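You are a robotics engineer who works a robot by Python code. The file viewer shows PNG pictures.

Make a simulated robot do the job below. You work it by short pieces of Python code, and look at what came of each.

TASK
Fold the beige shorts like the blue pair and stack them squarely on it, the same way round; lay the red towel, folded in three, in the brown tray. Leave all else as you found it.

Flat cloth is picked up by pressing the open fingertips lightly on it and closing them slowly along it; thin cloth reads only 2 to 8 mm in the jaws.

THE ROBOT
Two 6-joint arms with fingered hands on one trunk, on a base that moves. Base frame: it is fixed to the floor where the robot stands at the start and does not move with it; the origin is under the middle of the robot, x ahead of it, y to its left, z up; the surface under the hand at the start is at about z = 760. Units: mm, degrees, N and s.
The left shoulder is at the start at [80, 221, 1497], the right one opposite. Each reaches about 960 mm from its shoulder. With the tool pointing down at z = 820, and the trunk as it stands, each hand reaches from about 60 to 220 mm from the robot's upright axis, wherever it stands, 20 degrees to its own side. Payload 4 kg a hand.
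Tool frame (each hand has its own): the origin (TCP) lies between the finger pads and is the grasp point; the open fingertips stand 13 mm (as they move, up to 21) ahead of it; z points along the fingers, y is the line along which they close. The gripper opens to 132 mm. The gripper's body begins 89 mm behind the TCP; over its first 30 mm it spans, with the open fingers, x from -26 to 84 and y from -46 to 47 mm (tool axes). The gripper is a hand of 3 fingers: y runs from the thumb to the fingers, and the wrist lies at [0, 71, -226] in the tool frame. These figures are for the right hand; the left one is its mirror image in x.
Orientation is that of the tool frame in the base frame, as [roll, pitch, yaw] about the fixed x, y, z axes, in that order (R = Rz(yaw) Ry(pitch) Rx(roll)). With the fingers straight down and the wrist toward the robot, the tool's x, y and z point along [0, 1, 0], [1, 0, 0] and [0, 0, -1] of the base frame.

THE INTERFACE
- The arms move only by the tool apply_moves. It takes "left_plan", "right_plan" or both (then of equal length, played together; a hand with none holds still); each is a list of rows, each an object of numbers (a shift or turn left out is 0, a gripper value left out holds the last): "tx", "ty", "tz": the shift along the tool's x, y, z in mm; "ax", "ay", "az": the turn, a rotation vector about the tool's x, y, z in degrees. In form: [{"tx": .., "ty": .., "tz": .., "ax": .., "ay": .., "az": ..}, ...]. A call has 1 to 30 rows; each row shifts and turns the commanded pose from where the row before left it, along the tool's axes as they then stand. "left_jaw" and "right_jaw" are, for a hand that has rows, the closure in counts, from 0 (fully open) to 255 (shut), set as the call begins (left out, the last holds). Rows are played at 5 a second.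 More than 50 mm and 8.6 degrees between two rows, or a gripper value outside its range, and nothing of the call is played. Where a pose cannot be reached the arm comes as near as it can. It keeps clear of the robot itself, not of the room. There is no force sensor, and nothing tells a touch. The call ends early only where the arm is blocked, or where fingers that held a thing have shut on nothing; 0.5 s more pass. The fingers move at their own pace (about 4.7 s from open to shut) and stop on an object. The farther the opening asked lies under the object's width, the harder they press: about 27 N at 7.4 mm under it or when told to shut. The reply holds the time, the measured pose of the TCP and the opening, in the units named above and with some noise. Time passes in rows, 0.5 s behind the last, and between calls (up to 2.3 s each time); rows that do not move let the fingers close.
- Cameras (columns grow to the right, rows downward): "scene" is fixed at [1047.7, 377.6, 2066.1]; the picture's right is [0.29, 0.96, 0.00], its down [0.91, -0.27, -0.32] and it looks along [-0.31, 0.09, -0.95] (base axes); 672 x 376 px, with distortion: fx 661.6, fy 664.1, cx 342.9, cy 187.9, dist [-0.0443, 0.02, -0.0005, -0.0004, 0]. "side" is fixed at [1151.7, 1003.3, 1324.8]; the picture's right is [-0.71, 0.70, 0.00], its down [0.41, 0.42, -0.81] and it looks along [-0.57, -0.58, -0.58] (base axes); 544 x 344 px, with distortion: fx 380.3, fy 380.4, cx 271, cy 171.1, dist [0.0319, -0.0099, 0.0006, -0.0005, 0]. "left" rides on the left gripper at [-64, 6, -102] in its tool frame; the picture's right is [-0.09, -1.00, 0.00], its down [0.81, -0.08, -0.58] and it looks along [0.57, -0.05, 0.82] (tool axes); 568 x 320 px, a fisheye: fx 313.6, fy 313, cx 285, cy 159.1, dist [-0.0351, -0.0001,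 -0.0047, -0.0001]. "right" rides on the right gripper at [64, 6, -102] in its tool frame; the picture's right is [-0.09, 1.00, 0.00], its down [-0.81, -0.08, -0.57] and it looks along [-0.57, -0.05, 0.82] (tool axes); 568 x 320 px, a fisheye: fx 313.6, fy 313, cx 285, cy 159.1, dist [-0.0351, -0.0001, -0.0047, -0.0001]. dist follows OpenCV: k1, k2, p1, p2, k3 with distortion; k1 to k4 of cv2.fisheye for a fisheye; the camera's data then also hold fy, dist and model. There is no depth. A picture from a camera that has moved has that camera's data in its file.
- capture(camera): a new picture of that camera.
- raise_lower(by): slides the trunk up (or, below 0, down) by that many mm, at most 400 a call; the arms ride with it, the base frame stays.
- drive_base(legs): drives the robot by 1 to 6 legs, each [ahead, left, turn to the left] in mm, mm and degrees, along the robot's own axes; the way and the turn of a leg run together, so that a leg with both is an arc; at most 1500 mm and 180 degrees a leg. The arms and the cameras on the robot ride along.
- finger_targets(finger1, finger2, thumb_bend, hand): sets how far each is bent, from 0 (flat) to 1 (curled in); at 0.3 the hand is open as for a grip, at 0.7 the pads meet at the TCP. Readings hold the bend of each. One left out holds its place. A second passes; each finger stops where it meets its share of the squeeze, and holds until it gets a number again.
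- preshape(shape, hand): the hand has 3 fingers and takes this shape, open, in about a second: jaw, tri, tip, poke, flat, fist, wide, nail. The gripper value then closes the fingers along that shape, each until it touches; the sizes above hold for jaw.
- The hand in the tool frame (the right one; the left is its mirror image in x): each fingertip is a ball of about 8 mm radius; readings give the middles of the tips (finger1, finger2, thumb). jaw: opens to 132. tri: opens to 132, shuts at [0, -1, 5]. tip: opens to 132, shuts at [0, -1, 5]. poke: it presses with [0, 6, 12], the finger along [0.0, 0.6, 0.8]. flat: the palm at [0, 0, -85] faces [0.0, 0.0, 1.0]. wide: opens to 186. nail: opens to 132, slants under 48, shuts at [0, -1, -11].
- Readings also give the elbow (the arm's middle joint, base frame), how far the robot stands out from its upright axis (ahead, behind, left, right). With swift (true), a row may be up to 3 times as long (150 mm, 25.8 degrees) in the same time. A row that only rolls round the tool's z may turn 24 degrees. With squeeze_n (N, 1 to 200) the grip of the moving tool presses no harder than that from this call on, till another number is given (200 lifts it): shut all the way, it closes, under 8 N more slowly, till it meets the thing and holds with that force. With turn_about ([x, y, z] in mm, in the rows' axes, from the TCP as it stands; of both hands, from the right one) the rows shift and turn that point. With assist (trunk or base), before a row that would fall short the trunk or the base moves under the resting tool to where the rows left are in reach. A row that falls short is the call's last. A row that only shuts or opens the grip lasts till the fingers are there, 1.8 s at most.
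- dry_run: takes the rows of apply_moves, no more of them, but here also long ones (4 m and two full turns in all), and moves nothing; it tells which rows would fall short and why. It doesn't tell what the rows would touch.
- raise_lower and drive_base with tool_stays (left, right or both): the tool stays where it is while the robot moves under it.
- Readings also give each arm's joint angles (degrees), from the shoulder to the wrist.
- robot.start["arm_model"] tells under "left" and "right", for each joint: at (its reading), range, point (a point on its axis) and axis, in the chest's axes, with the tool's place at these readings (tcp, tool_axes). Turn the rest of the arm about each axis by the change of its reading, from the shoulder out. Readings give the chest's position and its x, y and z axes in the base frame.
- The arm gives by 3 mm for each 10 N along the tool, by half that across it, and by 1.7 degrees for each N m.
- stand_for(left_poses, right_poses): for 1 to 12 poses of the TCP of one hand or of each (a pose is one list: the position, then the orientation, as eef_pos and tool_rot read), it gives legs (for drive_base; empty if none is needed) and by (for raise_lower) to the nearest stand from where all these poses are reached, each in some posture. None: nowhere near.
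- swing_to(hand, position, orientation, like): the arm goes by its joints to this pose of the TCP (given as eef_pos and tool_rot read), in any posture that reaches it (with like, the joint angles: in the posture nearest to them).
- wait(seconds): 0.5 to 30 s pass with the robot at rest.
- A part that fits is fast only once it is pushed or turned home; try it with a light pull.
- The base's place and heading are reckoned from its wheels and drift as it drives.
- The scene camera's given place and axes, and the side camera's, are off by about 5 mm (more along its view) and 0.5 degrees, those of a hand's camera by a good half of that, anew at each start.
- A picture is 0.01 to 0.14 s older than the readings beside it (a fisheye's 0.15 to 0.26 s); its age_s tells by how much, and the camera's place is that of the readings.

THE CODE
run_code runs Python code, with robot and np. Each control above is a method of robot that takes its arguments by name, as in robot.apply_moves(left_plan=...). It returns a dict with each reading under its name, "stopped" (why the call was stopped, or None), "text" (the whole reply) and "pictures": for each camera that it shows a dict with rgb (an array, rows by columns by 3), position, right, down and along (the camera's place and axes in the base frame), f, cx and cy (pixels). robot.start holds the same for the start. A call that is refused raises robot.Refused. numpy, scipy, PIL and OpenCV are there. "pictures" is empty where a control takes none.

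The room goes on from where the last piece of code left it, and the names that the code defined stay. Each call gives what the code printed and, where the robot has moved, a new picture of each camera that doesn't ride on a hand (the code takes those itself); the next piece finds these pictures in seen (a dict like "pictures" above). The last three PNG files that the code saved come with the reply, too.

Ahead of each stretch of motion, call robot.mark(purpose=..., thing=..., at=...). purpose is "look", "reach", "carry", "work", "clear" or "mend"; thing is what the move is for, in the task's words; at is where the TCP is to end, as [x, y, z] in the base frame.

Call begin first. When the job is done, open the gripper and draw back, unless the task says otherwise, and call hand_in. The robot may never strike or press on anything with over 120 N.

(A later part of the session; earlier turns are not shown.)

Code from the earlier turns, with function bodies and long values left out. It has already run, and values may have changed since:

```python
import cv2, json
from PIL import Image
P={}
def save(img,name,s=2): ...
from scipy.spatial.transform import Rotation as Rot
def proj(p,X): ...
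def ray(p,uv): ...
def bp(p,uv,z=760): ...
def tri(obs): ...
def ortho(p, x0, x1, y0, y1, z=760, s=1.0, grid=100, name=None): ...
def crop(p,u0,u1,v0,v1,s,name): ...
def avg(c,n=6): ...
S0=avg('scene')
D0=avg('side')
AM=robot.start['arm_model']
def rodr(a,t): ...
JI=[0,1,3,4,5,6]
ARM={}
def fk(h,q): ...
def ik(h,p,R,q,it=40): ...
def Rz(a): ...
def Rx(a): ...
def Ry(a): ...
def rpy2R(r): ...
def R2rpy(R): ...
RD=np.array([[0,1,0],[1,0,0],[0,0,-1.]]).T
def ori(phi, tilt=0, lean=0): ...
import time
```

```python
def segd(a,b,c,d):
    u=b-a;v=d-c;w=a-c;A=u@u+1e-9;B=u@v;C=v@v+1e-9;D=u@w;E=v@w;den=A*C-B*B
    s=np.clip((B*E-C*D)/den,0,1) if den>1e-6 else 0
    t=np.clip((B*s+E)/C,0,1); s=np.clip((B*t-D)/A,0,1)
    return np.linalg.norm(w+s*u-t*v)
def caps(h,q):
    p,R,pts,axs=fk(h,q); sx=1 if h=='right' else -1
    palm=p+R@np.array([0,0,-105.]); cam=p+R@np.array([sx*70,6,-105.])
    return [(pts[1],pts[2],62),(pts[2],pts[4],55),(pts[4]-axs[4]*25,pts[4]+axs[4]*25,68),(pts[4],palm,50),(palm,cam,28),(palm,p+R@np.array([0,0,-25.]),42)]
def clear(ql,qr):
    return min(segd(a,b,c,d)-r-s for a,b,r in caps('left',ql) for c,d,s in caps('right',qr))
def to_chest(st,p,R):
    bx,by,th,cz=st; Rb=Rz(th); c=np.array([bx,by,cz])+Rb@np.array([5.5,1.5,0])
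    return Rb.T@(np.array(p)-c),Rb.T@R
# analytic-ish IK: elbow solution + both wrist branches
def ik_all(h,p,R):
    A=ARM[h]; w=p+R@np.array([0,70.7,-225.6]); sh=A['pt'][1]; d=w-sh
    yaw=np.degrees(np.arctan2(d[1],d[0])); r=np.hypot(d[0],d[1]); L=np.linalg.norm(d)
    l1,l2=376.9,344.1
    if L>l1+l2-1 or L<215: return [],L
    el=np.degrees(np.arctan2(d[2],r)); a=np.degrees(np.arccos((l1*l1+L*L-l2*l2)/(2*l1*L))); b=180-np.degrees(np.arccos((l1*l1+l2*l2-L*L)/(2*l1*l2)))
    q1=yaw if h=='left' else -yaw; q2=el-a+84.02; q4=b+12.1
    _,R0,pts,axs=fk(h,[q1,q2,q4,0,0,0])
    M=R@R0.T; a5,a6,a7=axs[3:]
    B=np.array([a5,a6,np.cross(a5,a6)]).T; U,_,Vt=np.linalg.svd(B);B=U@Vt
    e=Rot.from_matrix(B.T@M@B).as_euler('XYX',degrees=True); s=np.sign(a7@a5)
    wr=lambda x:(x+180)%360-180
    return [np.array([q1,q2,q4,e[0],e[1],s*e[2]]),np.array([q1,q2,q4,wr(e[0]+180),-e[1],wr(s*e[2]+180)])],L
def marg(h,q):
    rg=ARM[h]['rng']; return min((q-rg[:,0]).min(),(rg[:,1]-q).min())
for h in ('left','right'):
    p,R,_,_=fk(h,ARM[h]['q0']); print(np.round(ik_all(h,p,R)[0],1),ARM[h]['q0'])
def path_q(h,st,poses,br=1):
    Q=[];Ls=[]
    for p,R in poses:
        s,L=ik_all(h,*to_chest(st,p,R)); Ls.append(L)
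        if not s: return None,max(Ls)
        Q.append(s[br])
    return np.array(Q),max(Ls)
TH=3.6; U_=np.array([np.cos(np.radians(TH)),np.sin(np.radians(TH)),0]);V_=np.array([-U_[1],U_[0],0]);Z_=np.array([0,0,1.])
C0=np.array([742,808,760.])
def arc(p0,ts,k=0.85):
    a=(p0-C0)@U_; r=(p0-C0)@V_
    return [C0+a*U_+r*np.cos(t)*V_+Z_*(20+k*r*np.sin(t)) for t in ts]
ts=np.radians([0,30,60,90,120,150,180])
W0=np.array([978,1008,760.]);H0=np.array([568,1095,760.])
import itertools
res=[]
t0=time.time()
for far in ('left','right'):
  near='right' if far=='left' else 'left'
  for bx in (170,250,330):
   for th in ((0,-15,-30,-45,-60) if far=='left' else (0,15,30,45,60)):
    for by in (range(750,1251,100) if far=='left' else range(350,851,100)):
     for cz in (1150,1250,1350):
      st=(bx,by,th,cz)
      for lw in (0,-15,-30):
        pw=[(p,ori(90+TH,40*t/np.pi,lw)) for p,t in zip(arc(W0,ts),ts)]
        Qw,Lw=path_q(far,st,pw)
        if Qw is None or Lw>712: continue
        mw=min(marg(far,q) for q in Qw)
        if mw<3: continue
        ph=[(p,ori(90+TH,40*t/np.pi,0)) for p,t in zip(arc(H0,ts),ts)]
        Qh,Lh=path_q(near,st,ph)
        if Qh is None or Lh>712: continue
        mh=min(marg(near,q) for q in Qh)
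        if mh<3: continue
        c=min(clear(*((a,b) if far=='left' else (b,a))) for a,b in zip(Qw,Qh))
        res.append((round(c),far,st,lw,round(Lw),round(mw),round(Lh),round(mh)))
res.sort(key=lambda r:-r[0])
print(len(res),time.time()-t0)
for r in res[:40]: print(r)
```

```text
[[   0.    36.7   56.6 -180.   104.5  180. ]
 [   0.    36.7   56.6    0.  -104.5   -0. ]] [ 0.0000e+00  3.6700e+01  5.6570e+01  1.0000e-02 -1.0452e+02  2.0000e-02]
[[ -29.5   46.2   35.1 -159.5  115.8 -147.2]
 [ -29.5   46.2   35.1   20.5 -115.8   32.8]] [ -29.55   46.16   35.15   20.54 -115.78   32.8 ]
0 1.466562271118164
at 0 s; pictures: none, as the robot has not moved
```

```python
np.set_printoptions(suppress=True,linewidth=200,precision=1)
st=(300,950,-20,1250)
for nm,h,P0,lw in (('W','left',W0,-15),('W','left',W0,15),('H','right',H0,0)):
    print(nm,lw)
    for p,t in zip(arc(P0,ts),ts):
        R=ori(90+TH,40*t/np.pi,lw)
        s,L=ik_all(h,*to_chest(st,p,R)); print(p,np.round(R[:,2],2),round(L),s[1] if s else None)
```

```text
W -15
[ 978. 1008.  780.] [ 0.3  0.  -1. ] 532 [ 13.2  15.5  97.2  36.6 -90.1 102.6]
[979.6 983.3 858.5] [ 0.2  0.1 -1. ] 508 [   7.3   22.1  102.7   28.9 -100.4  111.7]
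[983.8 915.8 916. ] [ 0.2  0.2 -0.9] 525 [  -2.9   31.4   98.8   19.4 -105.9  119. ]
[989.6 823.6 937.1] [ 0.2  0.3 -0.9] 583 [ -13.5   41.5   84.3    9.6 -103.8  123.6]
[995.4 731.4 916. ] [ 0.2  0.5 -0.9] 664 [-21.8  52.8  57.9   1.8 -92.8 127.5]
[999.7 663.9 858.5] [ 0.2  0.6 -0.8] 745 None
[1001.2  639.2  780. ] [ 0.2  0.6 -0.7] 807 None
W 15
[ 978. 1008.  780.] [-0.3 -0.  -1. ] 635 [  15.3   33.7   68.6   43.5 -105.1  114.7]
[979.6 983.3 858.5] [-0.3  0.1 -1. ] 616 [  10.4   38.4   74.9   39.2 -112.6  125.3]
[983.8 915.8 916. ] [-0.3  0.2 -0.9] 630 [   1.9   46.6   70.5   33.  -114.3  133.3]
[989.6 823.6 937.1] [-0.3  0.3 -0.9] 679 [  -7.5   58.1   51.5   25.1 -107.4  136.9]
[995.4 731.4 916. ] [-0.3  0.4 -0.9] 750 None
[999.7 663.9 858.5] [-0.3  0.5 -0.8] 822 None
[1001.2  639.2  780. ] [-0.3  0.6 -0.7] 879 None
H 0
[ 568. 1095.  780.] [ 0.  0. -1.] 576 [ -79.7   23.9   86.   -33.5 -139.8  -54.2]
[ 570.5 1055.2  906.4] [-0.   0.1 -1. ] 481 [ -75.1   25.3  108.5  -48.1 -152.9  -78.5]
[577.3 946.6 998.9] [-0.   0.2 -1. ] 372 [ -61.9   26.9  130.2  -75.7 -158.9 -123.3]
[ 586.7  798.2 1032.8] [-0.   0.3 -0.9] 297 [ -34.1   27.6  143.7  -77.1 -159.9 -155.1]
[596.  649.8 998.9] [-0.   0.5 -0.9] 316 [  -0.9   22.   140.3  -29.5 -154.3 -140.3]
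[602.8 541.2 906.4] [-0.   0.6 -0.8] 406 [  17.9   15.4  123.7   -7.2 -134.6 -136.7]
[605.3 501.5 780. ] [-0.   0.6 -0.8] 503 [  24.4   10.8  103.8   -0.2 -114.7 -138. ]
at 0 s; pictures: none, as the robot has not moved
```

```python
for tilt,z in ((0,780),(0,1000),(30,780)):
  for cz in (1150,1300,1450):
    print('tilt',tilt,'z',z,'chest',cz)
    for r in range(250,900,75):
        row=''
        for phi in range(-180,181,15):
            s,L=ik_all('left',*to_chest((0,0,0,cz),[80+r,221,z],ori(phi,tilt)))
            c='.'
            if s:
                a,b=marg('left',s[1])>1,marg('left',s[0])>1
                c='B' if a and b else 'N' if a else 'F' if b else '-'
            row+=c+(' ' if phi%90==0 else '')
        print('%4d'%r,row)
```

```text
tilt 0 z 780 chest 1150
 250 - ------ ------ ------ ------ 
 325 - NBB--- ------ ------ --BBN- 
 400 - NBBB-- ------ ------ -BBBN- 
 475 - NBBB-- ------ ------ -BBBN- 
 550 - NBBBB- ------ ------ BBBBN- 
 625 - NBBBBB ------ -----B BBBBN- 
 700 - NBBBBB ...... .....B BBBBN- 
 775 - ...... ...... ...... .....- 
 850 . ...... ...... ...... ...... 
tilt 0 z 780 chest 1300
 250 - NBBBB- ------ ------ BBBBN- 
 325 - NBBBBB ------ -----B BBBBN- 
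 400 - NBBBBB ------ -----B BBBBN- 
 475 - NBBBBB ------ -----B BBBBN- 
 550 - NBBBBB B----- ----BB BBBBN- 
 625 - NBBBBB B..... ....BB BBBBN- 
 700 - NBB... ...... ...... ..BBN- 
 775 . ...... ...... ...... ...... 
 850 . ...... ...... ...... ...... 
tilt 0 z 780 chest 1450
 250 - BBBBBB BB---- ---BBB BBBBB- 
 325 - NBBBBB BB---- ---BBB BBBBN- 
 400 - NBBBBB BBB--- --BBBB BBBBN- 
 475 - NBBBBB BBBBNN NBBBBB BBBBN- 
 550 - NBBBBB ...... .....B BBBBN- 
 625 - BB.... ...... ...... ...BB- 
 700 . ...... ...... ...... ...... 
 775 . ...... ...... ...... ...... 
 850 . ...... ...... ...... ...... 
tilt 0 z 1000 chest 1150
 250 . ..---- ------ ------ ---... 
 325 - ------ ------ ------ ------ 
 400 - ------ ------ ------ ------ 
 475 - ------ ------ ------ ------ 
 550 - ------ ------ ------ ------ 
 625 - NBB--- ------ ------ --BBN- 
 700 - NBBBBB ...... .....B BBBBN- 
 775 - NB.... ...... ...... ...BN- 
 850 . ...... ...... ...... ...... 
tilt 0 z 1000 chest 1300
 250 . ..---- ------ ------ ---... 
 325 - ------ ------ ------ ------ 
 400 - NB---- ------ ------ ---BN- 
 475 - NBB--- ------ ------ --BBN- 
 550 - NBBB-- ------ ------ -BBBN- 
 625 - NBBBB- ------ ------ BBBBN- 
 700 - NBBBBB ...... .....B BBBBN- 
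 775 - NB.... ...... ...... ...BN- 
 850 . ...... ...... ...... ...... 
tilt 0 z 1000 chest 1450
 250 - NBBB-- ------ ------ -BBBN- 
 325 - NBBBB- ------ ------ BBBBN- 
 400 - NBBBB- ------ ------ BBBBN- 
 475 - NBBBB- ------ ------ BBBBN- 
 550 - NBBBBB ------ -----B BBBBN- 
 625 - NBBBBB BB-... ..-BBB BBBBN- 
 700 - NBBB.. ...... ...... .BBBN- 
 775 . ...... ...... ...... ...... 
 850 . ...... ...... ...... ...... 
tilt 30 z 780 chest 1150
 250 - ------ ------ ------ ------ 
 325 - ------ ------ ------ ------ 
 400 - ------ ------ ------ ------ 
 475 - ------ ------ ------ ------ 
 550 - NNNN-- ------ ------ -NNNN- 
 625 - NNNNNN ------ -----N NNNNN- 
 700 . .....N NNN--- --NNNN ...... 
 775 . ...... ...... ...... ...... 
 850 . ...... ...... ...... ...... 
tilt 30 z 780 chest 1300
 250 - NNNNNN NNN--- --NNNN NNNNN- 
 325 - NNNNNN N----- ----NN NNNNN- 
 400 - NNNNNN N----- ----NN NNNNN- 
 475 - NNNNNN NN---- ---NNN NNNNN- 
 550 - NNNNNN NNNN-- -NNNNN NNNNN- 
 625 . ...NNN NNNNNN NNNNNN NN.... 
 700 . ...... ...NNN NN.... ...... 
 775 . ...... ...... ...... ...... 
 850 . ...... ...... ...... ...... 
tilt 30 z 780 chest 1450
 250 - NNNNNN NNNNNN NNNNNN NNNNN- 
 325 - NNNNNN NNNNNN NNNNNN NNNNN- 
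 400 - NNNNNN NNNNNN NNNNNN NNNNN- 
 475 - NNNNNN NNNNNN NNNNNN NNNNN- 
 550 . ....NN NNNNNN NNNNNN N..... 
 625 . ...... ...... ...... ...... 
 700 . ...... ...... ...... ...... 
 775 . ...... ...... ...... ...... 
 850 . ...... ...... ...... ......
at 0 s; pictures: none, as the robot has not moved
```

```python
def ik_fast(h,p,R):
    # vectorised, normal wrist branch; p (...,3), R (...,3,3) in chest axes
    w=p+R@np.array([0,70.7,-225.6]); d=w-ARM[h]['pt'][1]
    yaw=np.arctan2(d[...,1],d[...,0]); r=np.hypot(d[...,0],d[...,1]); L=np.linalg.norm(d,axis=-1)
    l1,l2=376.9,344.1; Lc=np.clip(L,40,l1+l2-0.01)
    el=np.arctan2(d[...,2],r); a=np.arccos(np.clip((l1*l1+Lc*Lc-l2*l2)/(2*l1*Lc),-1,1)); b=np.pi-np.arccos((l1*l1+l2*l2-Lc*Lc)/(2*l1*l2))
    pf=el-a+b+np.radians(6.12)-np.radians(6.12)
    q1=np.degrees(yaw)*(1 if h=='left' else -1); q2=np.degrees(el-a)+84.02; q4=np.degrees(b)+12.1
    pf=np.radians(q2+q4-90+0.0)
    f=np.stack([np.cos(pf)*np.cos(yaw),np.cos(pf)*np.sin(yaw),np.sin(pf)],-1)
    return w,L,q1,q2,q4,f
# check the forearm direction against the model
for h in ('left','right'):
    p,R,pts,axs=fk(h,ARM[h]['q0']); print(ik_fast(h,p,R),axs[3],(pts[4]-pts[2])/np.linalg.norm(pts[4]-pts[2]),pts[3]-pts[2])
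```

```text
(array([ 673.9,  219.8, -293.7]), np.float64(667.5307649163485), np.float64(0.028000990000125583), np.float64(36.699416261819), np.float64(56.55770318781006), array([1. , 0. , 0.1])) [-1.   0.  -0.1] [ 1.  0. -0.] [111.5   0.1 -31.2]
(array([ 623.1,   88.4, -319.2]), np.float64(706.5392153144473), np.float64(-29.529352415133555), np.float64(46.17152803530946), np.float64(35.11338395994958), array([ 0.9,  0.5, -0.2])) [ 0.9  0.5 -0.1] [ 0.8  0.5 -0.3] [ 89.3  50.6 -53.7]
at 0 s; pictures: none, as the robot has not moved
```

```python
def rotU(a): return rodr(U_,np.radians(a))
def rotV(a): return rodr(V_,np.radians(a))
ts=np.radians([0,45,90,135,180])
def cands(h,st,P0,far):
    out=[]
    pts=arc(P0,ts,0.8)
    for phi in (90,110,130,150,-150,-130,-110,-90):
      for g0,g1 in (((0,0),(0,25),(12,35)) if far else ((0,0),(0,25))):
        poses=[]
        for p,t in zip(pts,ts):
            g=g0+(g1-g0)*min(1,t/np.pi*2)
            poses.append((p,rotV(-g)@rotU(30*t/np.pi)@ori(phi+TH)))
        ok=True;Q=[]
        for i in (4,0,2,1,3):
            s,L=ik_all(h,*to_chest(st,*poses[i]))
            if not s or L>714 or marg(h,s[1])<2: ok=False;break
            Q.append((i,s[1]))
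        if ok:
            Q=np.array([q for i,q in sorted(Q,key=lambda x:x[0])])
            if np.abs(np.diff(Q,axis=0)).max()<90: out.append((phi,g0,g1,Q))
    return out
res=[];t0=time.time()
for far in ('left','right'):
  near='right' if far=='left' else 'left'
  for bx in (170,260,350):
   for th in ((0,-20,-40) if far=='left' else (0,20,40)):
    for by in (range(650,1151,100) if far=='left' else range(350,851,100)):
     for cz in (1300,1380,1460):
      st=(bx,by,th,cz)
      A=cands(far,st,W0,True)
      if not A: continue
      B=cands(near,st,H0,False)
      for a in A:
        for b in B:
          c=min(clear(*((x,y) if far=='left' else (y,x))) for x,y in zip(a[3][[0,4]],b[3][[0,4]]))
          res.append((round(c),far,st,a[:3],b[:3]))
      if time.time()-t0>100: break
res.sort(key=lambda r:-r[0])
print(len(res),time.time()-t0)
for r in res[:40]: print(r)
```

```text
78 3.7458581924438477
(30, 'left', (350, 750, -20, 1460), (90, 0, 25), (-110, 0, 0))
(24, 'left', (260, 850, -40, 1300), (90, 0, 25), (130, 0, 25))
(16, 'left', (260, 850, -40, 1300), (110, 0, 0), (130, 0, 25))
(16, 'left', (260, 850, -40, 1300), (110, 0, 25), (130, 0, 25))
(7, 'left', (260, 850, -40, 1300), (130, 0, 0), (130, 0, 25))
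(5, 'left', (260, 850, -40, 1300), (90, 12, 35), (130, 0, 25))
(5, 'left', (350, 750, -40, 1380), (90, 0, 25), (-110, 0, 0))
(5, 'left', (350, 750, -40, 1380), (90, 0, 25), (-110, 0, 25))
(4, 'left', (350, 850, -40, 1460), (90, 0, 25), (-110, 0, 25))
(-3, 'left', (350, 750, -40, 1380), (-130, 0, 0), (-110, 0, 0))
(-3, 'left', (350, 750, -40, 1380), (-130, 0, 0), (-110, 0, 25))
(-3, 'left', (350, 750, -40, 1380), (-130, 0, 25), (-110, 0, 0))
(-3, 'left', (350, 750, -40, 1380), (-130, 0, 25), (-110, 0, 25))
(-4, 'left', (350, 750, -40, 1380), (110, 0, 0), (-110, 0, 0))
(-4, 'left', (350, 750, -40, 1380), (110, 0, 0), (-110, 0, 25))
(-4, 'left', (350, 750, -40, 1380), (110, 0, 25), (-110, 0, 0))
(-4, 'left', (350, 750, -40, 1380), (110, 0, 25), (-110, 0, 25))
(-6, 'left', (350, 750, -40, 1380), (130, 0, 0), (-110, 0, 0))
(-6, 'left', (350, 750, -40, 1380), (130, 0, 0), (-110, 0, 25))
(-8, 'left', (260, 850, -40, 1300), (110, 12, 35), (130, 0, 25))
(-8, 'left', (350, 750, -40, 1380), (110, 12, 35), (-110, 0, 0))
(-8, 'left', (350, 750, -40, 1380), (110, 12, 35), (-110, 0, 25))
(-9, 'left', (350, 750, -20, 1460), (90, 12, 35), (-110, 0, 0))
(-9, 'left', (350, 750, -40, 1380), (90, 12, 35), (-110, 0, 0))
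(-9, 'left', (350, 750, -40, 1380), (90, 12, 35), (-110, 0, 25))
(-12, 'left', (350, 750, -40, 1380), (-150, 0, 0), (-110, 0, 0))
(-12, 'left', (350, 750, -40, 1380), (-150, 0, 0), (-110, 0, 25))
(-12, 'left', (350, 750, -40, 1380), (-150, 0, 25), (-110, 0, 0))
(-12, 'left', (350, 750, -40, 1380), (-150, 0, 25), (-110, 0, 25))
(-16, 'left', (260, 750, -40, 1300), (-130, 0, 25), (-110, 0, 0))
(-16, 'left', (260, 750, -40, 1300), (-130, 0, 25), (-110, 0, 25))
(-26, 'left', (260, 750, -40, 1300), (-150, 0, 0), (-110, 0, 0))
(-26, 'left', (260, 750, -40, 1300), (-150, 0, 0), (-110, 0, 25))
(-26, 'left', (260, 750, -40, 1300), (-150, 0, 25), (-110, 0, 0))
(-26, 'left', (260, 750, -40, 1300), (-150, 0, 25), (-110, 0, 25))
(-26, 'left', (350, 850, -40, 1460), (90, 12, 35), (-110, 0, 25))
(-27, 'left', (260, 750, -40, 1300), (90, 0, 25), (-110, 0, 0))
(-27, 'left', (260, 750, -40, 1300), (90, 0, 25), (-110, 0, 25))
(-33, 'right', (350, 650, 40, 1460), (-110, 12, 35), (110, 0, 0))
(-34, 'left', (350, 750, -40, 1380), (-130, 12, 35), (-110, 0, 0))
at 0 s; pictures: none, as the robot has not moved
```

```python
E0=np.array([490.,300,0])  # a point of the near table edge (hand cameras)
def under(st):
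    a=np.radians(st[2]-TH); out=180*(abs(np.cos(a))+abs(np.sin(a)))+110
    return (np.array([st[0],st[1],0])-E0)@U_+out
def best_phi(h,st,p,phis,f):
    o=[]
    for phi in phis:
        s,L=ik_all(h,*to_chest(st,p,f(phi)))
        if s and L<708 and marg(h,s[1])>5: o.append((phi,s[1],L))
    return o
W1=arc(W0,[np.pi])[0];H1=arc(H0,[np.pi])[0]
for nm,Wp,Hp,beta in (('start',W0+[0,0,20],H0+[0,0,20],0),('end',W1,H1,35)):
  for far in ('left','right'):
    near='right' if far=='left' else 'left'; res=[]
    for un in (-15,60,140):
      for th in ((3.6,-10,-25,-40) if far=='left' else (3.6,15,30,45)):
        for by in np.arange(-400,500,50)+Wp[1]:
          for cz in (1220,1290,1360,1430):
            bx=-under((0,by,th,0))/U_[0]+un; st=(round(bx),round(by),th,cz)
            phis=(90,110,130,150,-150,-130,-110,-90)
            A=best_phi(far,st,Wp,phis,lambda ph:rotV(-(8 if beta==0 else 15))@rotU(beta)@ori(ph+TH))
            if not A: continue
            B=best_phi(near,st,Hp,phis,lambda ph:rotV(-(0 if beta==0 else 10))@rotU(beta)@ori(ph+TH))
            for a in A:
              for b in B:
                c=clear(a[1],b[1]) if far=='left' else clear(b[1],a[1])
                res.append((round(c),un,st,a[0],b[0],round(a[2])))
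    res.sort(key=lambda r:-r[0]); print(nm,far)
    for un in (-15,60,140):
        seen_=set();n=0
        for r in res:
            if r[1]==un and (r[3],r[4]) not in seen_ and r[0]>10:
                seen_.add((r[3],r[4]));print('  ',r);n+=1
                if n>=7:break
```

```text
start left
   (66, 60, (125, 1258, -40, 1220), 110, -110, 700)
   (63, 60, (125, 1258, -40, 1220), 110, -130, 700)
   (58, 60, (125, 1258, -40, 1220), 130, -110, 690)
   (55, 60, (125, 1258, -40, 1220), 110, -150, 700)
   (54, 60, (125, 1258, -40, 1220), 130, -130, 690)
   (50, 60, (128, 1208, -40, 1220), 90, -110, 694)
   (48, 60, (128, 1208, -40, 1220), 90, -130, 694)
   (134, 140, (198, 1358, -40, 1220), 90, -130, 706)
   (128, 140, (198, 1358, -40, 1220), 90, -150, 706)
   (126, 140, (198, 1358, -40, 1220), 110, -130, 693)
   (118, 140, (198, 1358, -40, 1220), 110, -150, 693)
   (117, 140, (201, 1308, -40, 1290), 90, -110, 703)
   (108, 140, (201, 1308, -40, 1290), 110, -110, 689)
   (101, 140, (198, 1358, -40, 1220), 150, -130, 690)
start right
   (183, -15, (78, 808, 45, 1220), -130, 90, 696)
   (183, -15, (78, 808, 45, 1220), -130, 110, 696)
   (178, -15, (78, 808, 45, 1220), -130, 130, 696)
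   (173, -15, (75, 858, 45, 1220), -110, 90, 699)
   (170, -15, (75, 858, 45, 1220), -110, 110, 699)
   (165, -15, (78, 808, 45, 1220), -150, 90, 689)
   (165, -15, (78, 808, 45, 1220), -150, 110, 689)
   (254, 60, (163, 658, 45, 1220), -110, 130, 705)
   (251, 60, (163, 658, 45, 1220), -110, 150, 705)
   (248, 60, (160, 708, 45, 1220), -90, 110, 699)
   (248, 60, (160, 708, 45, 1220), -90, 130, 699)
   (248, 60, (160, 708, 45, 1290), -110, 110, 707)
   (237, 60, (160, 708, 45, 1220), -90, 150, 699)
   (234, 60, (163, 658, 45, 1220), -130, 130, 695)
   (286, 140, (256, 658, 30, 1220), -90, 150, 704)
   (285, 140, (246, 608, 45, 1220), -90, 130, 687)
   (276, 140, (243, 658, 45, 1360), -110, 130, 704)
   (273, 140, (246, 608, 45, 1290), -110, 150, 699)
   (273, 140, (240, 708, 45, 1360), -90, 110, 695)
   (260, 140, (243, 658, 45, 1360), -110, 110, 704)
   (247, 140, (236, 758, 45, 1360), -90, 90, 675)
end left
   (156, -15, (88, 639, -40, 1220), 110, -150, 703)
   (156, -15, (88, 639, -40, 1220), 110, -130, 703)
   (156, -15, (88, 639, -40, 1220), 110, -110, 703)
   (152, -15, (88, 639, -40, 1220), 110, -90, 703)
   (148, -15, (92, 589, -40, 1290), 130, -150, 705)
   (148, -15, (92, 589, -40, 1290), 130, -130, 705)
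   (148, -15, (92, 589, -40, 1290), 130, -110, 705)
   (208, 60, (157, 739, -40, 1290), 110, -150, 706)
   (208, 60, (157, 739, -40, 1290), 110, -130, 706)
   (208, 60, (157, 739, -40, 1290), 110, -110, 706)
   (207, 60, (154, 789, -40, 1220), 110, 150, 705)
   (201, 60, (160, 689, -40, 1290), 90, -150, 697)
   (201, 60, (160, 689, -40, 1290), 90, -130, 697)
   (201, 60, (160, 689, -40, 1290), 90, -110, 697)
   (250, 140, (240, 689, -40, 1430), 90, -150, 707)
   (249, 140, (240, 689, -40, 1430), 90, -130, 707)
   (237, 140, (257, 589, -25, 1430), 90, -110, 706)
   (237, 140, (244, 789, -25, 1220), 90, 150, 701)
   (233, 140, (234, 789, -40, 1360), 110, -150, 705)
   (231, 140, (228, 889, -40, 1220), 110, 130, 705)
   (230, 140, (231, 839, -40, 1220), 90, 130, 683)
end right
   (24, -15, (98, 489, 45, 1220), 90, -150, 697)
   (17, -15, (108, 539, 30, 1220), 110, -150, 699)
   (11, -15, (134, 589, 15, 1220), 130, -150, 700)
   (79, 60, (176, 439, 45, 1360), 90, -150, 703)
   (71, 60, (186, 489, 30, 1360), 110, -150, 707)
   (61, 60, (180, 389, 45, 1360), 110, -130, 703)
   (49, 60, (235, 689, 3.6, 1360), 110, 150, 707)
   (46, 60, (189, 439, 30, 1290), 90, -130, 705)
   (42, 60, (180, 589, 30, 1360), 90, 150, 702)
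   (39, 60, (173, 489, 45, 1430), 150, 150, 706)
   (110, 140, (266, 489, 30, 1430), 90, -150, 700)
   (107, 140, (263, 339, 45, 1430), 110, -150, 706)
   (107, 140, (263, 339, 45, 1430), 110, -130, 706)
   (106, 140, (260, 389, 45, 1430), 90, -130, 698)
   (101, 140, (263, 339, 45, 1430), 110, -110, 706)
   (92, 140, (263, 339, 45, 1430), 110, -90, 706)
   (91, 140, (269, 239, 45, 1360), -130, 150, 707)
at 0 s; pictures: none, as the robot has not moved
```

```python
def scan(Wp,Hp,beta,gW,gH,un,czs,ths,bys):
    best={}
    phis=(90,105,120,135,150,-150,-135,-120,-105,-90)
    for th in ths:
        for by in bys:
          for cz in czs:
            bx=-under((0,by,th,0))/U_[0]+un; st=(round(bx),round(by),th,cz)
            A=[(g,)+a for g in gW for a in best_phi('right',st,Wp,phis,lambda ph:rotV(-g)@rotU(beta)@ori(ph+TH))]
            if not A: continue
            B=[(g,)+a for g in gH for a in best_phi('left',st,Hp,phis,lambda ph:rotV(-g)@rotU(beta)@ori(ph+TH))]
            for a in A:
              for b in B:
                c=clear(b[2],a[2]); k=(a[1],b[1],cz)
                if k not in best or c>best[k][0]: best[k]=(round(c),st,a[0],b[0],round(a[3]))
    return best
t0=time.time()
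czs=(1200,1250,1300)
A_=scan(W0+[0,0,20],H0+[0,0,20],0,(6,),(0,),-15,czs,(35,45,55),range(650,1000,50))
B_=scan(W1,H1,25,(20,35),(5,),-15,czs,(35,45,55),range(250,650,50))
res=[(min(A_[k][0],B_[k][0]),k,A_[k],B_[k]) for k in A_ if k in B_]
res.sort(key=lambda r:-r[0]);print(time.time()-t0)
for r in res[:40]: print(r)
```

```text
8.82106637954712
(15, (-120, 105, 1200), (196, (79, 800, 45, 1200), 6, 0, 705), (15, (114, 250, 55, 1200), 35, 5, 679))
(14, (-105, 90, 1200), (209, (83, 750, 55, 1200), 6, 0, 706), (14, (114, 250, 55, 1200), 35, 5, 687))
(13, (-120, 90, 1200), (195, (83, 750, 55, 1200), 6, 0, 693), (13, (114, 250, 55, 1200), 35, 5, 679))
(10, (-105, 105, 1200), (209, (83, 750, 55, 1200), 6, 0, 706), (10, (114, 250, 55, 1200), 35, 5, 687))
(7, (-135, 105, 1200), (206, (86, 700, 55, 1200), 6, 0, 703), (7, (113, 250, 45, 1200), 35, 5, 703))
(7, (-120, 120, 1200), (195, (83, 750, 55, 1200), 6, 0, 693), (7, (114, 250, 55, 1200), 35, 5, 679))
(5, (-135, 120, 1200), (206, (86, 700, 55, 1200), 6, 0, 703), (5, (114, 250, 55, 1200), 35, 5, 673))
(5, (-90, 90, 1200), (161, (77, 850, 55, 1200), 6, 0, 699), (5, (114, 250, 55, 1200), 35, 5, 695))
(4, (-135, 90, 1200), (205, (86, 700, 55, 1200), 6, 0, 703), (4, (113, 250, 45, 1200), 35, 5, 703))
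(4, (-90, 105, 1200), (161, (77, 850, 55, 1200), 6, 0, 699), (4, (114, 250, 55, 1200), 35, 5, 695))
(3, (-105, 120, 1200), (205, (83, 750, 55, 1200), 6, 0, 706), (3, (114, 250, 55, 1200), 35, 5, 687))
(2, (-150, 105, 1200), (167, (82, 850, 35, 1200), 6, 0, 701), (2, (113, 250, 45, 1200), 35, 5, 699))
(0, (-150, 120, 1200), (167, (82, 850, 35, 1200), 6, 0, 701), (0, (113, 250, 45, 1200), 35, 5, 699))
(-1, (-150, 90, 1200), (147, (80, 800, 55, 1200), 6, 0, 663), (-1, (113, 250, 45, 1200), 35, 5, 699))
(-1, (-90, 120, 1200), (157, (77, 850, 55, 1200), 6, 0, 699), (-1, (114, 250, 55, 1200), 35, 5, 695))
(-5, (-135, 135, 1200), (206, (86, 700, 55, 1200), 6, 0, 703), (-5, (114, 250, 55, 1200), 35, 5, 673))
(-5, (-120, 135, 1200), (192, (83, 750, 55, 1200), 6, 0, 693), (-5, (114, 250, 55, 1200), 35, 5, 679))
(-6, (-150, 135, 1200), (159, (82, 850, 35, 1200), 6, 0, 701), (-6, (114, 250, 55, 1200), 35, 5, 669))
(-7, (-105, 135, 1200), (196, (83, 750, 55, 1200), 6, 0, 706), (-7, (114, 250, 55, 1200), 35, 5, 687))
(-8, (-90, 135, 1200), (148, (77, 850, 55, 1200), 6, 0, 699), (-8, (114, 250, 55, 1200), 35, 5, 695))
(-9, (-120, 105, 1250), (182, (80, 800, 55, 1250), 6, 0, 696), (-9, (114, 250, 55, 1250), 35, 5, 703))
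(-9, (105, -150, 1250), (-9, (70, 950, 55, 1250), 6, 0, 706), (-3, (101, 550, 35, 1250), 20, 5, 690))
(-10, (-135, 105, 1250), (195, (83, 750, 55, 1250), 6, 0, 701), (-10, (114, 250, 55, 1250), 35, 5, 697))
(-10, (-120, 90, 1250), (182, (80, 800, 55, 1250), 6, 0, 696), (-10, (114, 250, 55, 1250), 35, 5, 703))
(-13, (-135, 90, 1250), (191, (83, 750, 55, 1250), 6, 0, 701), (-13, (114, 250, 55, 1250), 35, 5, 697))
(-13, (-120, 120, 1250), (176, (80, 800, 55, 1250), 6, 0, 696), (-13, (114, 250, 55, 1250), 35, 5, 703))
(-13, (135, -150, 1300), (16, (74, 900, 55, 1300), 6, 0, 705), (-13, (104, 500, 35, 1300), 20, 5, 703))
(-15, (-135, 120, 1250), (194, (83, 750, 55, 1250), 6, 0, 701), (-15, (114, 250, 55, 1250), 35, 5, 697))
(-16, (-150, 105, 1250), (179, (79, 800, 45, 1250), 6, 0, 707), (-16, (114, 250, 55, 1250), 35, 5, 693))
(-18, (-135, 150, 1200), (196, (86, 700, 55, 1200), 6, 0, 703), (-18, (113, 250, 45, 1200), 35, 5, 703))
(-18, (-150, 90, 1250), (175, (79, 800, 45, 1250), 6, 0, 707), (-18, (114, 250, 55, 1250), 35, 5, 693))
(-18, (-90, 150, 1200), (134, (77, 850, 55, 1200), 6, 0, 699), (-18, (114, 250, 55, 1200), 35, 5, 695))
(-19, (-120, 150, 1200), (179, (83, 750, 55, 1200), 6, 0, 693), (-19, (114, 250, 55, 1200), 20, 5, 698))
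(-19, (-150, 120, 1250), (178, (79, 800, 45, 1250), 6, 0, 707), (-19, (114, 250, 55, 1250), 35, 5, 693))
(-19, (-105, 150, 1200), (184, (83, 750, 55, 1200), 6, 0, 706), (-19, (114, 250, 55, 1200), 35, 5, 687))
(-19, (-120, 135, 1250), (167, (80, 800, 55, 1250), 6, 0, 696), (-19, (114, 250, 55, 1250), 35, 5, 703))
(-20, (105, -135, 1250), (-20, (70, 950, 55, 1250), 6, 0, 706), (-2, (104, 500, 35, 1250), 20, 5, 702))
(-21, (120, -135, 1250), (-16, (74, 900, 55, 1250), 6, 0, 701), (-21, (104, 500, 35, 1250), 20, 5, 691))
(-21, (90, -150, 1200), (-21, (70, 950, 55, 1200), 6, 0, 707), (-13, (101, 550, 35, 1200), 20, 5, 687))
(-22, (120, -150, 1250), (-2, (74, 900, 55, 1250), 6, 0, 701), (-22, (101, 550, 35, 1250), 20, 5, 679))
at 0 s; pictures: none, as the robot has not moved
```

```python
W0=np.array([972,1008,760.]);H0=np.array([575,1095,760.])
W1=arc(W0,[np.pi])[0];H1=arc(H0,[np.pi])[0]
Wm=arc(W0,[np.pi/2],0.75)[0];Hm=arc(H0,[np.pi/2],0.75)[0]
phis=(90,105,120,135,150,-150,-135,-120,-105,-90)
def feas(h,st,p,R):
    s,L=ik_all(h,*to_chest(st,p,R))
    return s[1] if s and L<710 and marg(h,s[1])>4 else None
def opts(h,st,P0,Pm,P1,g0):
    o=[]
    for ph in phis:
        q0=feas(h,st,P0+[0,0,20],rotV(-g0)@ori(ph+TH))
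        if q0 is None: continue
        ends=[(g,dy,feas(h,st,P1,rotV(-g)@rotU(25)@ori(ph+TH+dy))) for g in (0,15,30) for dy in (-15,0,15)]
        ends=[e for e in ends if e[2] is not None]
        if ends: o.append((ph,q0,ends))
    return o
res=[];t0=time.time()
for far in ('left','right'):
  near='right' if far=='left' else 'left'
  for un in (100,175,250):
   for th in ((-10,-25,-40,-55) if far=='left' else (15,30,45,60)):
    for by in (range(750,1251,50) if far=='left' else range(350,851,50)):
     for cz in (1250,1320,1390,1460):
      bx=-under((0,by,th,0))/U_[0]+un; st=(round(bx),round(by),th,cz)
      A=opts(far,st,W0,Wm,W1,5)
      if not A: continue
      B=opts(near,st,H0,Hm,H1,0)
      cl=(lambda x,y:clear(x,y)) if far=='left' else (lambda x,y:clear(y,x))
      for a in A:
        for b in B:
          c0=cl(a[1],b[1])
          if c0<20: continue
          c1=max((cl(x[2],y[2]),x[:2],y[:2]) for x in a[2][::2] for y in b[2][::2])
          res.append((round(min(c0,c1[0])),un,far,st,a[0],b[0],round(c0),round(c1[0]),c1[1:]))
     if time.time()-t0>100: break
res.sort(key=lambda r:-r[0]);print(time.time()-t0)
for un in (100,175,250):
    for r in [r for r in res if r[1]==un][:14]: print(r)
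```

```text
37.633095502853394
(86, 100, 'right', (210, 750, 30, 1320), -120, 120, 247, 86, ((0, 15), (30, 0)))
(86, 100, 'right', (210, 750, 30, 1320), -120, 135, 244, 86, ((0, 15), (30, -15)))
(86, 100, 'right', (208, 650, 60, 1320), -90, 105, 265, 86, ((0, 15), (30, 0)))
(86, 100, 'right', (208, 650, 60, 1320), -90, 120, 267, 86, ((0, 15), (30, -15)))
(85, 100, 'right', (208, 650, 60, 1320), -90, 150, 256, 85, ((0, 15), (15, 0)))
(81, 100, 'right', (210, 750, 30, 1250), -90, 120, 259, 81, ((0, 15), (30, 15)))
(81, 100, 'right', (210, 750, 30, 1250), -90, 135, 256, 81, ((0, 15), (30, 0)))
(81, 100, 'right', (210, 750, 30, 1250), -90, 150, 245, 81, ((0, 15), (30, -15)))
(79, 100, 'right', (208, 650, 60, 1390), -135, 120, 236, 79, ((0, 15), (30, -15)))
(76, 100, 'right', (200, 700, 45, 1320), -105, 120, 259, 76, ((0, 15), (30, -15)))
(70, 100, 'right', (208, 650, 60, 1320), -90, 90, 255, 70, ((0, 15), (30, 0)))
(67, 100, 'right', (211, 600, 60, 1320), -105, 135, 274, 67, ((0, 15), (30, 15)))
(64, 100, 'right', (208, 650, 60, 1320), -105, 105, 256, 64, ((0, 15), (30, 0)))
(64, 100, 'right', (208, 650, 60, 1320), -105, 120, 256, 64, ((0, 15), (30, -15)))
(137, 175, 'right', (275, 700, 45, 1390), -90, 120, 280, 137, ((0, 15), (30, 0)))
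(112, 175, 'right', (275, 700, 45, 1390), -105, 120, 274, 112, ((0, 15), (30, 0)))
(110, 175, 'right', (278, 650, 45, 1390), -105, 150, 282, 110, ((0, 15), (30, 0)))
(104, 175, 'right', (275, 700, 45, 1390), -90, 90, 255, 104, ((0, 15), (30, 0)))
(104, 175, 'right', (275, 700, 45, 1390), -90, 105, 266, 104, ((0, 15), (30, -15)))
(103, 175, 'right', (314, 750, 15, 1320), -90, 150, 278, 103, ((0, 15), (30, 15)))
(101, 175, 'right', (275, 700, 45, 1390), -90, 135, 281, 101, ((0, 15), (15, 0)))
(101, 175, 'right', (275, 700, 45, 1390), -90, 150, 275, 101, ((0, 15), (15, -15)))
(99, 175, 'right', (278, 650, 45, 1390), -105, 120, 277, 99, ((0, 15), (30, 15)))
(99, 175, 'right', (278, 650, 45, 1390), -105, 135, 282, 99, ((0, 15), (30, 0)))
(95, 175, 'right', (311, 800, 15, 1320), -90, 120, 268, 95, ((0, 15), (30, 15)))
(95, 175, 'right', (311, 800, 15, 1320), -90, 135, 266, 95, ((0, 15), (30, 0)))
(95, 175, 'right', (311, 800, 15, 1320), -90, 150, 257, 95, ((0, 15), (30, -15)))
(95, 175, 'right', (285, 750, 30, 1390), -105, 105, 263, 95, ((0, 15), (30, -15)))
(99, 250, 'right', (389, 750, 15, 1390), -90, 120, 259, 99, ((0, 15), (30, 15)))
(92, 250, 'right', (389, 750, 15, 1390), -90, 135, 255, 92, ((0, 15), (30, -15)))
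(85, 250, 'right', (389, 750, 15, 1390), -90, 150, 254, 85, ((0, 15), (15, 0)))
(84, 250, 'right', (350, 700, 45, 1460), -90, 90, 255, 84, ((0, 15), (15, 0)))
(84, 250, 'right', (350, 700, 45, 1460), -90, 105, 265, 84, ((0, 15), (15, -15)))
(83, 250, 'right', (360, 750, 30, 1390), -90, 120, 280, 83, ((0, 15), (15, 15)))
(83, 250, 'right', (360, 750, 30, 1390), -90, 135, 290, 83, ((0, 15), (15, 0)))
(82, 250, 'right', (392, 700, 15, 1390), -120, 150, 229, 82, ((0, 15), (30, 15)))
(80, 250, 'right', (389, 750, 15, 1390), -105, 120, 254, 80, ((0, 15), (30, 15)))
(80, 250, 'right', (363, 700, 30, 1390), -90, 120, 280, 80, ((0, 15), (30, 0)))
(79, 250, 'right', (353, 650, 45, 1460), -105, 90, 249, 79, ((0, 15), (30, -15)))
(76, 250, 'right', (363, 700, 30, 1390), -90, 135, 297, 76, ((0, 15), (15, 15)))
(76, 250, 'right', (363, 700, 30, 1390), -90, 150, 298, 76, ((0, 15), (15, 0)))
(75, 250, 'right', (389, 750, 15, 1390), -105, 135, 251, 75, ((0, 15), (30, -15)))
at 0 s; pictures: none, as the robot has not moved
```

```python
res=[];t0=time.time()
phis=(90,105,120,135,150,-150,-135,-120,-105,-90)
for un in (-15,30,70):
   for th in (15,30,45,60,75):
    for by in range(550,951,40):
     for cz in (1200,1250,1300,1350):
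      bx=-under((0,by,th,0))/U_[0]+un; st=(round(bx),round(by),th,cz)
      A=opts('right',st,W0,Wm,W1,6)
      if not A: continue
      B=opts('left',st,H0,Hm,H1,0)
      for a in A:
        for b in B:
          c0=clear(b[1],a[1])
          if c0<20: continue
          c1=max((clear(y[2],x[2]),x[:2],y[:2]) for x in a[2] for y in b[2][-4:])
          res.append((round(min(c0,c1[0])),un,st,a[0],b[0],round(c0),round(c1[0]),c1[1:]))
     if time.time()-t0>100: break
res.sort(key=lambda r:-r[0]);print(time.time()-t0)
for un in (-15,30,70):
    for r in [r for r in res if r[1]==un][:14]: print(r)
```

```text
26.749616861343384
(23, -15, (91, 670, 60, 1200), -135, 120, 201, 23, ((0, 15), (30, 0)))
(23, -15, (91, 670, 60, 1200), -135, 135, 201, 23, ((0, 15), (30, -15)))
(23, -15, (91, 670, 60, 1200), -120, 120, 215, 23, ((0, 0), (30, 0)))
(23, -15, (91, 670, 60, 1200), -120, 135, 215, 23, ((0, 0), (30, -15)))
(96, 30, (139, 630, 60, 1250), -105, 150, 240, 96, ((0, 15), (30, 15)))
(81, 30, (139, 630, 60, 1250), -105, 135, 249, 81, ((0, 15), (30, 15)))
(74, 30, (139, 630, 60, 1200), -90, 150, 243, 74, ((0, 15), (30, 15)))
(65, 30, (136, 670, 60, 1250), -120, 135, 220, 65, ((0, 15), (30, 15)))
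(65, 30, (136, 670, 60, 1250), -120, 150, 216, 65, ((0, 15), (30, 0)))
(65, 30, (136, 670, 60, 1250), -105, 135, 233, 65, ((0, 0), (30, 15)))
(65, 30, (136, 670, 60, 1250), -105, 150, 222, 65, ((0, 0), (30, 0)))
(65, 30, (136, 670, 60, 1250), -90, 135, 238, 65, ((0, -15), (30, 15)))
(65, 30, (136, 670, 60, 1250), -90, 150, 226, 65, ((0, -15), (30, 0)))
(60, 30, (139, 630, 60, 1200), -90, 135, 252, 60, ((0, 15), (30, 15)))
(57, 30, (139, 630, 60, 1250), -120, 150, 231, 57, ((0, 15), (30, 15)))
(56, 30, (134, 710, 60, 1200), 120, 105, 148, 56, ((0, -15), (30, 0)))
(56, 30, (134, 710, 60, 1200), 120, 120, 150, 56, ((0, -15), (30, -15)))
(53, 30, (139, 630, 60, 1250), -105, 105, 250, 53, ((0, 15), (30, 15)))
(88, 70, (179, 630, 60, 1350), -135, 135, 237, 88, ((0, 15), (30, 15)))
(88, 70, (179, 630, 60, 1350), -135, 150, 231, 88, ((0, 15), (30, 0)))
(85, 70, (179, 630, 60, 1300), -105, 135, 257, 85, ((0, 15), (30, 15)))
(85, 70, (179, 630, 60, 1300), -105, 150, 249, 85, ((0, 15), (30, 0)))
(85, 70, (179, 630, 60, 1300), -90, 135, 265, 85, ((0, 0), (30, 15)))
(85, 70, (179, 630, 60, 1300), -90, 150, 258, 85, ((0, 0), (30, 0)))
(80, 70, (179, 630, 60, 1350), -135, 120, 232, 80, ((0, 15), (30, 15)))
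(76, 70, (176, 670, 60, 1300), -105, 90, 237, 76, ((0, 15), (30, 15)))
(76, 70, (176, 670, 60, 1300), -105, 105, 242, 76, ((0, 15), (30, 0)))
(76, 70, (176, 670, 60, 1300), -105, 120, 242, 76, ((0, 15), (30, -15)))
(76, 70, (176, 670, 60, 1300), -90, 90, 245, 76, ((0, 0), (30, 15)))
(76, 70, (176, 670, 60, 1300), -90, 105, 251, 76, ((0, 0), (30, 0)))
(76, 70, (176, 670, 60, 1300), -90, 120, 253, 76, ((0, 0), (30, -15)))
(72, 70, (169, 710, 45, 1250), -105, 135, 239, 72, ((0, 15), (30, 15)))
at 0 s; pictures: none, as the robot has not moved
```

```python
def sm(x): x=np.clip(x,0,1); return x*x*(3-2*x)
def fold_path(P0,ph,g0,gm,g1,dy,beta,k,n=13):
    tt=np.linspace(0,np.pi,n); out=[]
    for p,t in zip(arc(P0,tt,k),tt):
        s=t/np.pi
        g=np.interp(s,[0,0.4,0.7,1],[g0,gm,(gm+g1)/2,g1])
        out.append((p,rotV(-g)@rotU(beta*s)@ori(ph+TH+dy*s)))
    return out
def evalp(h,st,poses):
    Q=[];m=99;Lm=0
    for p,R in poses:
        s,L=ik_all(h,*to_chest(st,p,R))
        if not s: return None
        Q.append(s[1]);m=min(m,marg(h,s[1]));Lm=max(Lm,L)
        if m<3 or L>712: return None
    Q=np.array(Q)
    if np.abs(np.diff(Q,axis=0)).max()>50: return None
    return Q,m,Lm
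res=[];t0=time.time()
for un,th,by,cz in itertools.product((100,150),(35,45,55),(660,700,740),(1320,1380)):
    bx=-under((0,by,th,0))/U_[0]+un; st=(round(bx),by,th,cz)
    A=[(a,evalp('right',st,fold_path(W0,a[0],3,a[1],a[2],a[3],25,0.75,7))) for a in itertools.product((-90,-105),(0,),(0,15),(0,15))]
    A=[a for a in A if a[1]]
    if not A: continue
    B=[(a,evalp('left',st,fold_path(H0,a[0],0,a[1],a[2],a[3],25,0.65,7))) for a in itertools.product((105,120,135),(30,45),(20,30),(0,))]
    B=[a for a in B if a[1]]
    for a in A:
        for b in B:
            c=min(clear(y,x) for x,y in zip(a[1][0][3:],b[1][0][3:]))
            res.append((round(c),un,st,a[0],b[0],round(a[1][1]),round(a[1][2]),round(b[1][1])))
res.sort(key=lambda r:-r[0]);print(time.time()-t0)
for un in (100,150):
    for r in [r for r in res if r[1]==un][:14]: print(r)
print(bp(D0,[[457,77],[478,61],[372,38],[214,104]],0))
```

```text
2.0959856510162354
(-20, 100, (204, 660, 55, 1320), (-90, 0, 0, 15), (120, 45, 20, 0), 4, 706, 4)
(-29, 100, (204, 660, 55, 1320), (-90, 0, 0, 0), (120, 45, 20, 0), 11, 706, 4)
(-32, 100, (204, 660, 55, 1320), (-90, 0, 0, 15), (105, 45, 30, 0), 4, 706, 9)
(-32, 100, (204, 660, 55, 1320), (-105, 0, 0, 15), (120, 45, 20, 0), 12, 693, 4)
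(-37, 100, (204, 660, 55, 1320), (-90, 0, 0, 15), (105, 45, 20, 0), 4, 706, 11)
(-38, 100, (204, 660, 55, 1320), (-90, 0, 0, 0), (105, 45, 30, 0), 11, 706, 9)
(-38, 100, (204, 660, 55, 1320), (-90, 0, 0, 15), (120, 30, 20, 0), 4, 706, 4)
(-40, 100, (204, 660, 55, 1320), (-90, 0, 0, 15), (105, 30, 30, 0), 4, 706, 9)
(-41, 100, (200, 700, 45, 1320), (-105, 0, 0, 15), (105, 45, 30, 0), 14, 707, 8)
(-41, 100, (204, 660, 55, 1320), (-105, 0, 0, 15), (105, 45, 30, 0), 12, 693, 9)
(-42, 100, (204, 660, 55, 1320), (-90, 0, 0, 0), (105, 45, 20, 0), 11, 706, 11)
(-43, 100, (204, 660, 55, 1320), (-90, 0, 0, 0), (120, 30, 20, 0), 11, 706, 4)
(-43, 100, (204, 660, 55, 1320), (-90, 0, 15, 15), (105, 45, 30, 0), 7, 706, 9)
(-44, 100, (200, 700, 45, 1320), (-105, 0, 0, 15), (105, 45, 20, 0), 14, 707, 11)
(-16, 150, (254, 660, 55, 1380), (-90, 0, 0, 15), (105, 45, 30, 0), 6, 699, 5)
(-20, 150, (257, 700, 35, 1320), (-90, 0, 0, 15), (105, 45, 30, 0), 5, 709, 3)
(-22, 150, (254, 660, 55, 1380), (-90, 0, 0, 15), (105, 45, 20, 0), 6, 699, 8)
(-24, 150, (253, 660, 45, 1320), (-90, 0, 0, 15), (105, 45, 30, 0), 5, 700, 5)
(-24, 150, (254, 660, 55, 1380), (-90, 0, 0, 0), (105, 45, 30, 0), 12, 699, 5)
(-27, 150, (257, 700, 35, 1320), (-90, 0, 0, 15), (105, 30, 30, 0), 5, 709, 3)
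(-28, 150, (254, 660, 55, 1380), (-90, 0, 0, 15), (105, 30, 30, 0), 6, 699, 5)
(-28, 150, (254, 660, 55, 1380), (-105, 0, 0, 15), (105, 45, 30, 0), 14, 688, 5)
(-30, 150, (250, 700, 45, 1380), (-90, 0, 0, 0), (105, 45, 20, 0), 13, 711, 8)
(-30, 150, (254, 660, 55, 1380), (-90, 0, 0, 0), (105, 45, 20, 0), 12, 699, 8)
(-31, 150, (254, 660, 55, 1380), (-90, 0, 15, 15), (105, 45, 30, 0), 9, 699, 5)
(-32, 150, (257, 700, 35, 1320), (-90, 0, 0, 15), (105, 45, 20, 0), 5, 709, 4)
(-32, 150, (253, 660, 45, 1320), (-90, 0, 0, 15), (105, 30, 30, 0), 5, 700, 4)
(-33, 150, (254, 660, 55, 1380), (-90, 0, 0, 15), (105, 30, 20, 0), 6, 699, 8)
[[-2343.7  -164.9     0. ]
 [-2884.8  -198.4     0. ]
 [-2801.4 -1355.7     0. ]
 [ -454.3 -1266.3     0. ]]
at 0 s; pictures: none, as the robot has not moved
```

```python
def lat(p): return (np.array(p)-C0)@V_
def dep(p): return (np.array(p)-C0)@U_
def UV(a,l,z): return C0+a*U_+l*V_+np.array([0,0,z-760.])
def plan3(x):
    un,by,th,cz,dW,rho,offW,offH,phW,phH,gWm,gHm,gW1,gH1,dyW,dyH=x
    bx=-under((0,by,th,0))/U_[0]+un; s0=(bx,by,th,cz)
    aW,rW,aH,rH=dep(W0),lat(W0),dep(H0),lat(H0)
    hW=min(135,15+0.85*np.sqrt(max(1,rW**2-(dW/2+abs(offW))**2)))
    Wa=UV(aW,dW/2+offW,760+hW);Wb=UV(aW,-dW/2+offW,760+hW)
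    Rr=Rz(rho); T=lambda p:Wb+Rr@(p-Wa)
    dH=dW+2*(aW-aH)*np.tan(np.radians(rho/2))
    hH=min(190,15+0.8*np.sqrt(max(1,rH**2-(dH/2+abs(offH))**2)))
    Ha=UV(aH,dH/2+offH,760+hH); Hb=T(Ha)
    b1=T(np.array([bx,by,0.])); s1=(b1[0],b1[1],th+rho,cz)
    RW0=rotV(-3)@ori(phW+TH);RH0=ori(phH+TH)
    RWa=rotV(-gWm)@rotU(10)@ori(phW+TH);RHa=rotV(-gHm)@rotU(10)@ori(phH+TH)
    RW1=rotV(-gW1)@rotU(25)@ori(phW+TH+dyW);RH1=rotV(-gH1)@rotU(25)@ori(phH+TH+dyH)
    keys=[(s0,(W0+[0,0,20],RW0),(H0+[0,0,20],RH0)),(s0,(Wa,RWa),(Ha,RHa)),(s1,(Wb,Rr@RWa),(Hb,Rr@RHa)),(s1,(UV(aW,-rW,790),RW1),(UV(aH,-rH,790),RH1))]
    return keys
def slerp(Ra,Rb,s): return Rot.from_rotvec(s*Rot.from_matrix(Rb@Ra.T).as_rotvec()).as_matrix()@Ra
def score(x,v=False):
    K=plan3(x); mid=lambda a,b:(a[0],)+tuple(((a[i][0]+b[i][0])/2+[0,0,20],slerp(a[i][1],b[i][1],.5)) for i in (1,2))
    sc=[]
    for st,w,hh in [K[0],mid(K[0],K[1]),K[1],mid(K[2],K[3]),K[3]]:
        a,La=ik_all('right',*to_chest(st,*w));b,Lb=ik_all('left',*to_chest(st,*hh))
        if not a or not b: sc.append(-100-max(La,Lb)+720);continue
        c=clear(b[1],a[1]);m=min(marg('right',a[1]),marg('left',b[1]))
        sc.append(min(c,m*6,(721-max(La,Lb))*3))
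        if v: print(round(c),a[1],round(La),b[1],round(Lb))
    u=max(under(K[0][0]),under(K[3][0]))
    if v: print(np.array(K[0][0]),np.array(K[3][0]),under(K[0][0]),under(K[3][0]))
    return min(sc)+0.02*np.mean(sc)-max(0,u-UMAX)*2
lo=np.array([-30,500,20,1200,100,0,-30,-60,-135,90,0,0,0,0,-15,-15.]);hi=np.array([200,950,60,1460,260,22,30,60,-90,140,30,45,35,30,20,20.])
rng=np.random.default_rng(0)
def opt(T):
    t0=time.time();x=np.array([80,680,40,1300,230,10,0,0,-110,120,5,25,15,15,0,0.]);b=score(x)
    while time.time()-t0<T:
        y=np.clip(x+(hi-lo)*rng.normal(size=16)*rng.choice([0.02,0.05,0.15])*(rng.random(16)<0.4),lo,hi);s=score(y)
        if s>b:x,b=y,s
    return x,b
XS={}
for UMAX in (-15,60,130):
    x,b=opt(25);XS[UMAX]=x;print(UMAX,round(b),x);score(x,True)
```

```text
-15 73 [ -29.1  925.3   56.  1291.5  260.    22.   -30.    60.  -133.4  140.     0.7   45.     0.    30.    19.8   11.4]
90 [ 48.3  45.4  41.7  30.9 -56.7 126.5] 697 [-53.9  36.5  58.2  26.6 -64.  136.4] 664
89 [ 53.9  45.2  51.   35.7 -68.2 127.5] 680 [-58.2  22.9  86.4  18.4 -55.3 138.2] 575
120 [ 59.4  47.4  48.6  42.2 -72.5 124.2] 685 [-63.3  13.   94.7  10.2 -31.9 135.8] 542
72 [ 62.7  43.6  51.2  50.9 -70.4 120.1] 680 [-72.1  15.9  89.4  -2.9 -35.  146.7] 563
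72 [ 65.9  42.2  41.7  63.4 -64.8 106.8] 697 [-80.   20.6  74.4 -14.5 -31.7 157.9] 617
[  58.4  925.3   56.  1291.5] [ 140.8  321.4   78.  1291.5] -29.07050813288322 -15.431728059683337
60 74 [  34.4  676.2   60.  1262.5  260.     7.8  -30.    60.  -107.3  140.     5.2   42.2    0.    30.    20.    11.9]
230 [ 32.1  48.1  41.8  31.4 -62.4 122.6] 697 [-32.   36.7  62.8  36.  -81.5 116. ] 652
202 [ 37.1  41.9  61.6  35.6 -74.1 124.6] 655 [-34.6  23.7  95.9  37.5 -77.3 119.8] 537
186 [ 42.6  38.2  69.5  42.  -78.2 122.2] 633 [-39.   12.9 111.8  38.2 -60.4 114.7] 466
103 [ 46.5  37.3  66.7  53.  -79.8 112.3] 641 [-56.    8.  111.   13.6 -51.1 131.9] 470
72 [ 50.1  37.9  53.8  64.  -79.8  95.5] 674 [-72.6   8.   96.6 -15.7 -41.5 158.9] 534
[ 140.5  676.2   60.  1262.5] [ 198.   305.5   67.8 1262.5] 34.35206699542118 59.364504239712744
130 118 [  39.6  693.5   60.  1256.1  260.    21.9  -30.    60.  -108.7  139.4    9.1   44.1    0.    30.    20.   -15. ]
222 [ 33.2  44.4  49.7  30.3 -65.9 125.3] 683 [-33.3  34.7  67.3  35.6 -83.2 118. ] 639
218 [ 38.2  38.5  68.5  34.7 -75.4 125.7] 636 [-33.4  21.7  94.7  39.3 -75.1 116. ] 542
224 [ 43.7  34.3  77.   41.3 -78.1 122.2] 609 [-34.4   9.8 105.9  47.5 -55.3 102.3] 493
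166 [ 46.9  31.3  77.7  48.9 -75.7 119.7] 606 [-43.    8.2 108.   39.2 -64.2  97.6] 484
114 [ 50.1  27.8  71.9  58.7 -70.3 110.8] 625 [-53.3   6.8 102.7  30.9 -66.9  90.8] 508
[ 144.6  693.5   60.  1256.1] [ 306.9  139.7   81.9 1256.1] 39.56394350702209 129.8695810451575
at 0 s; pictures: none, as the robot has not moved
```

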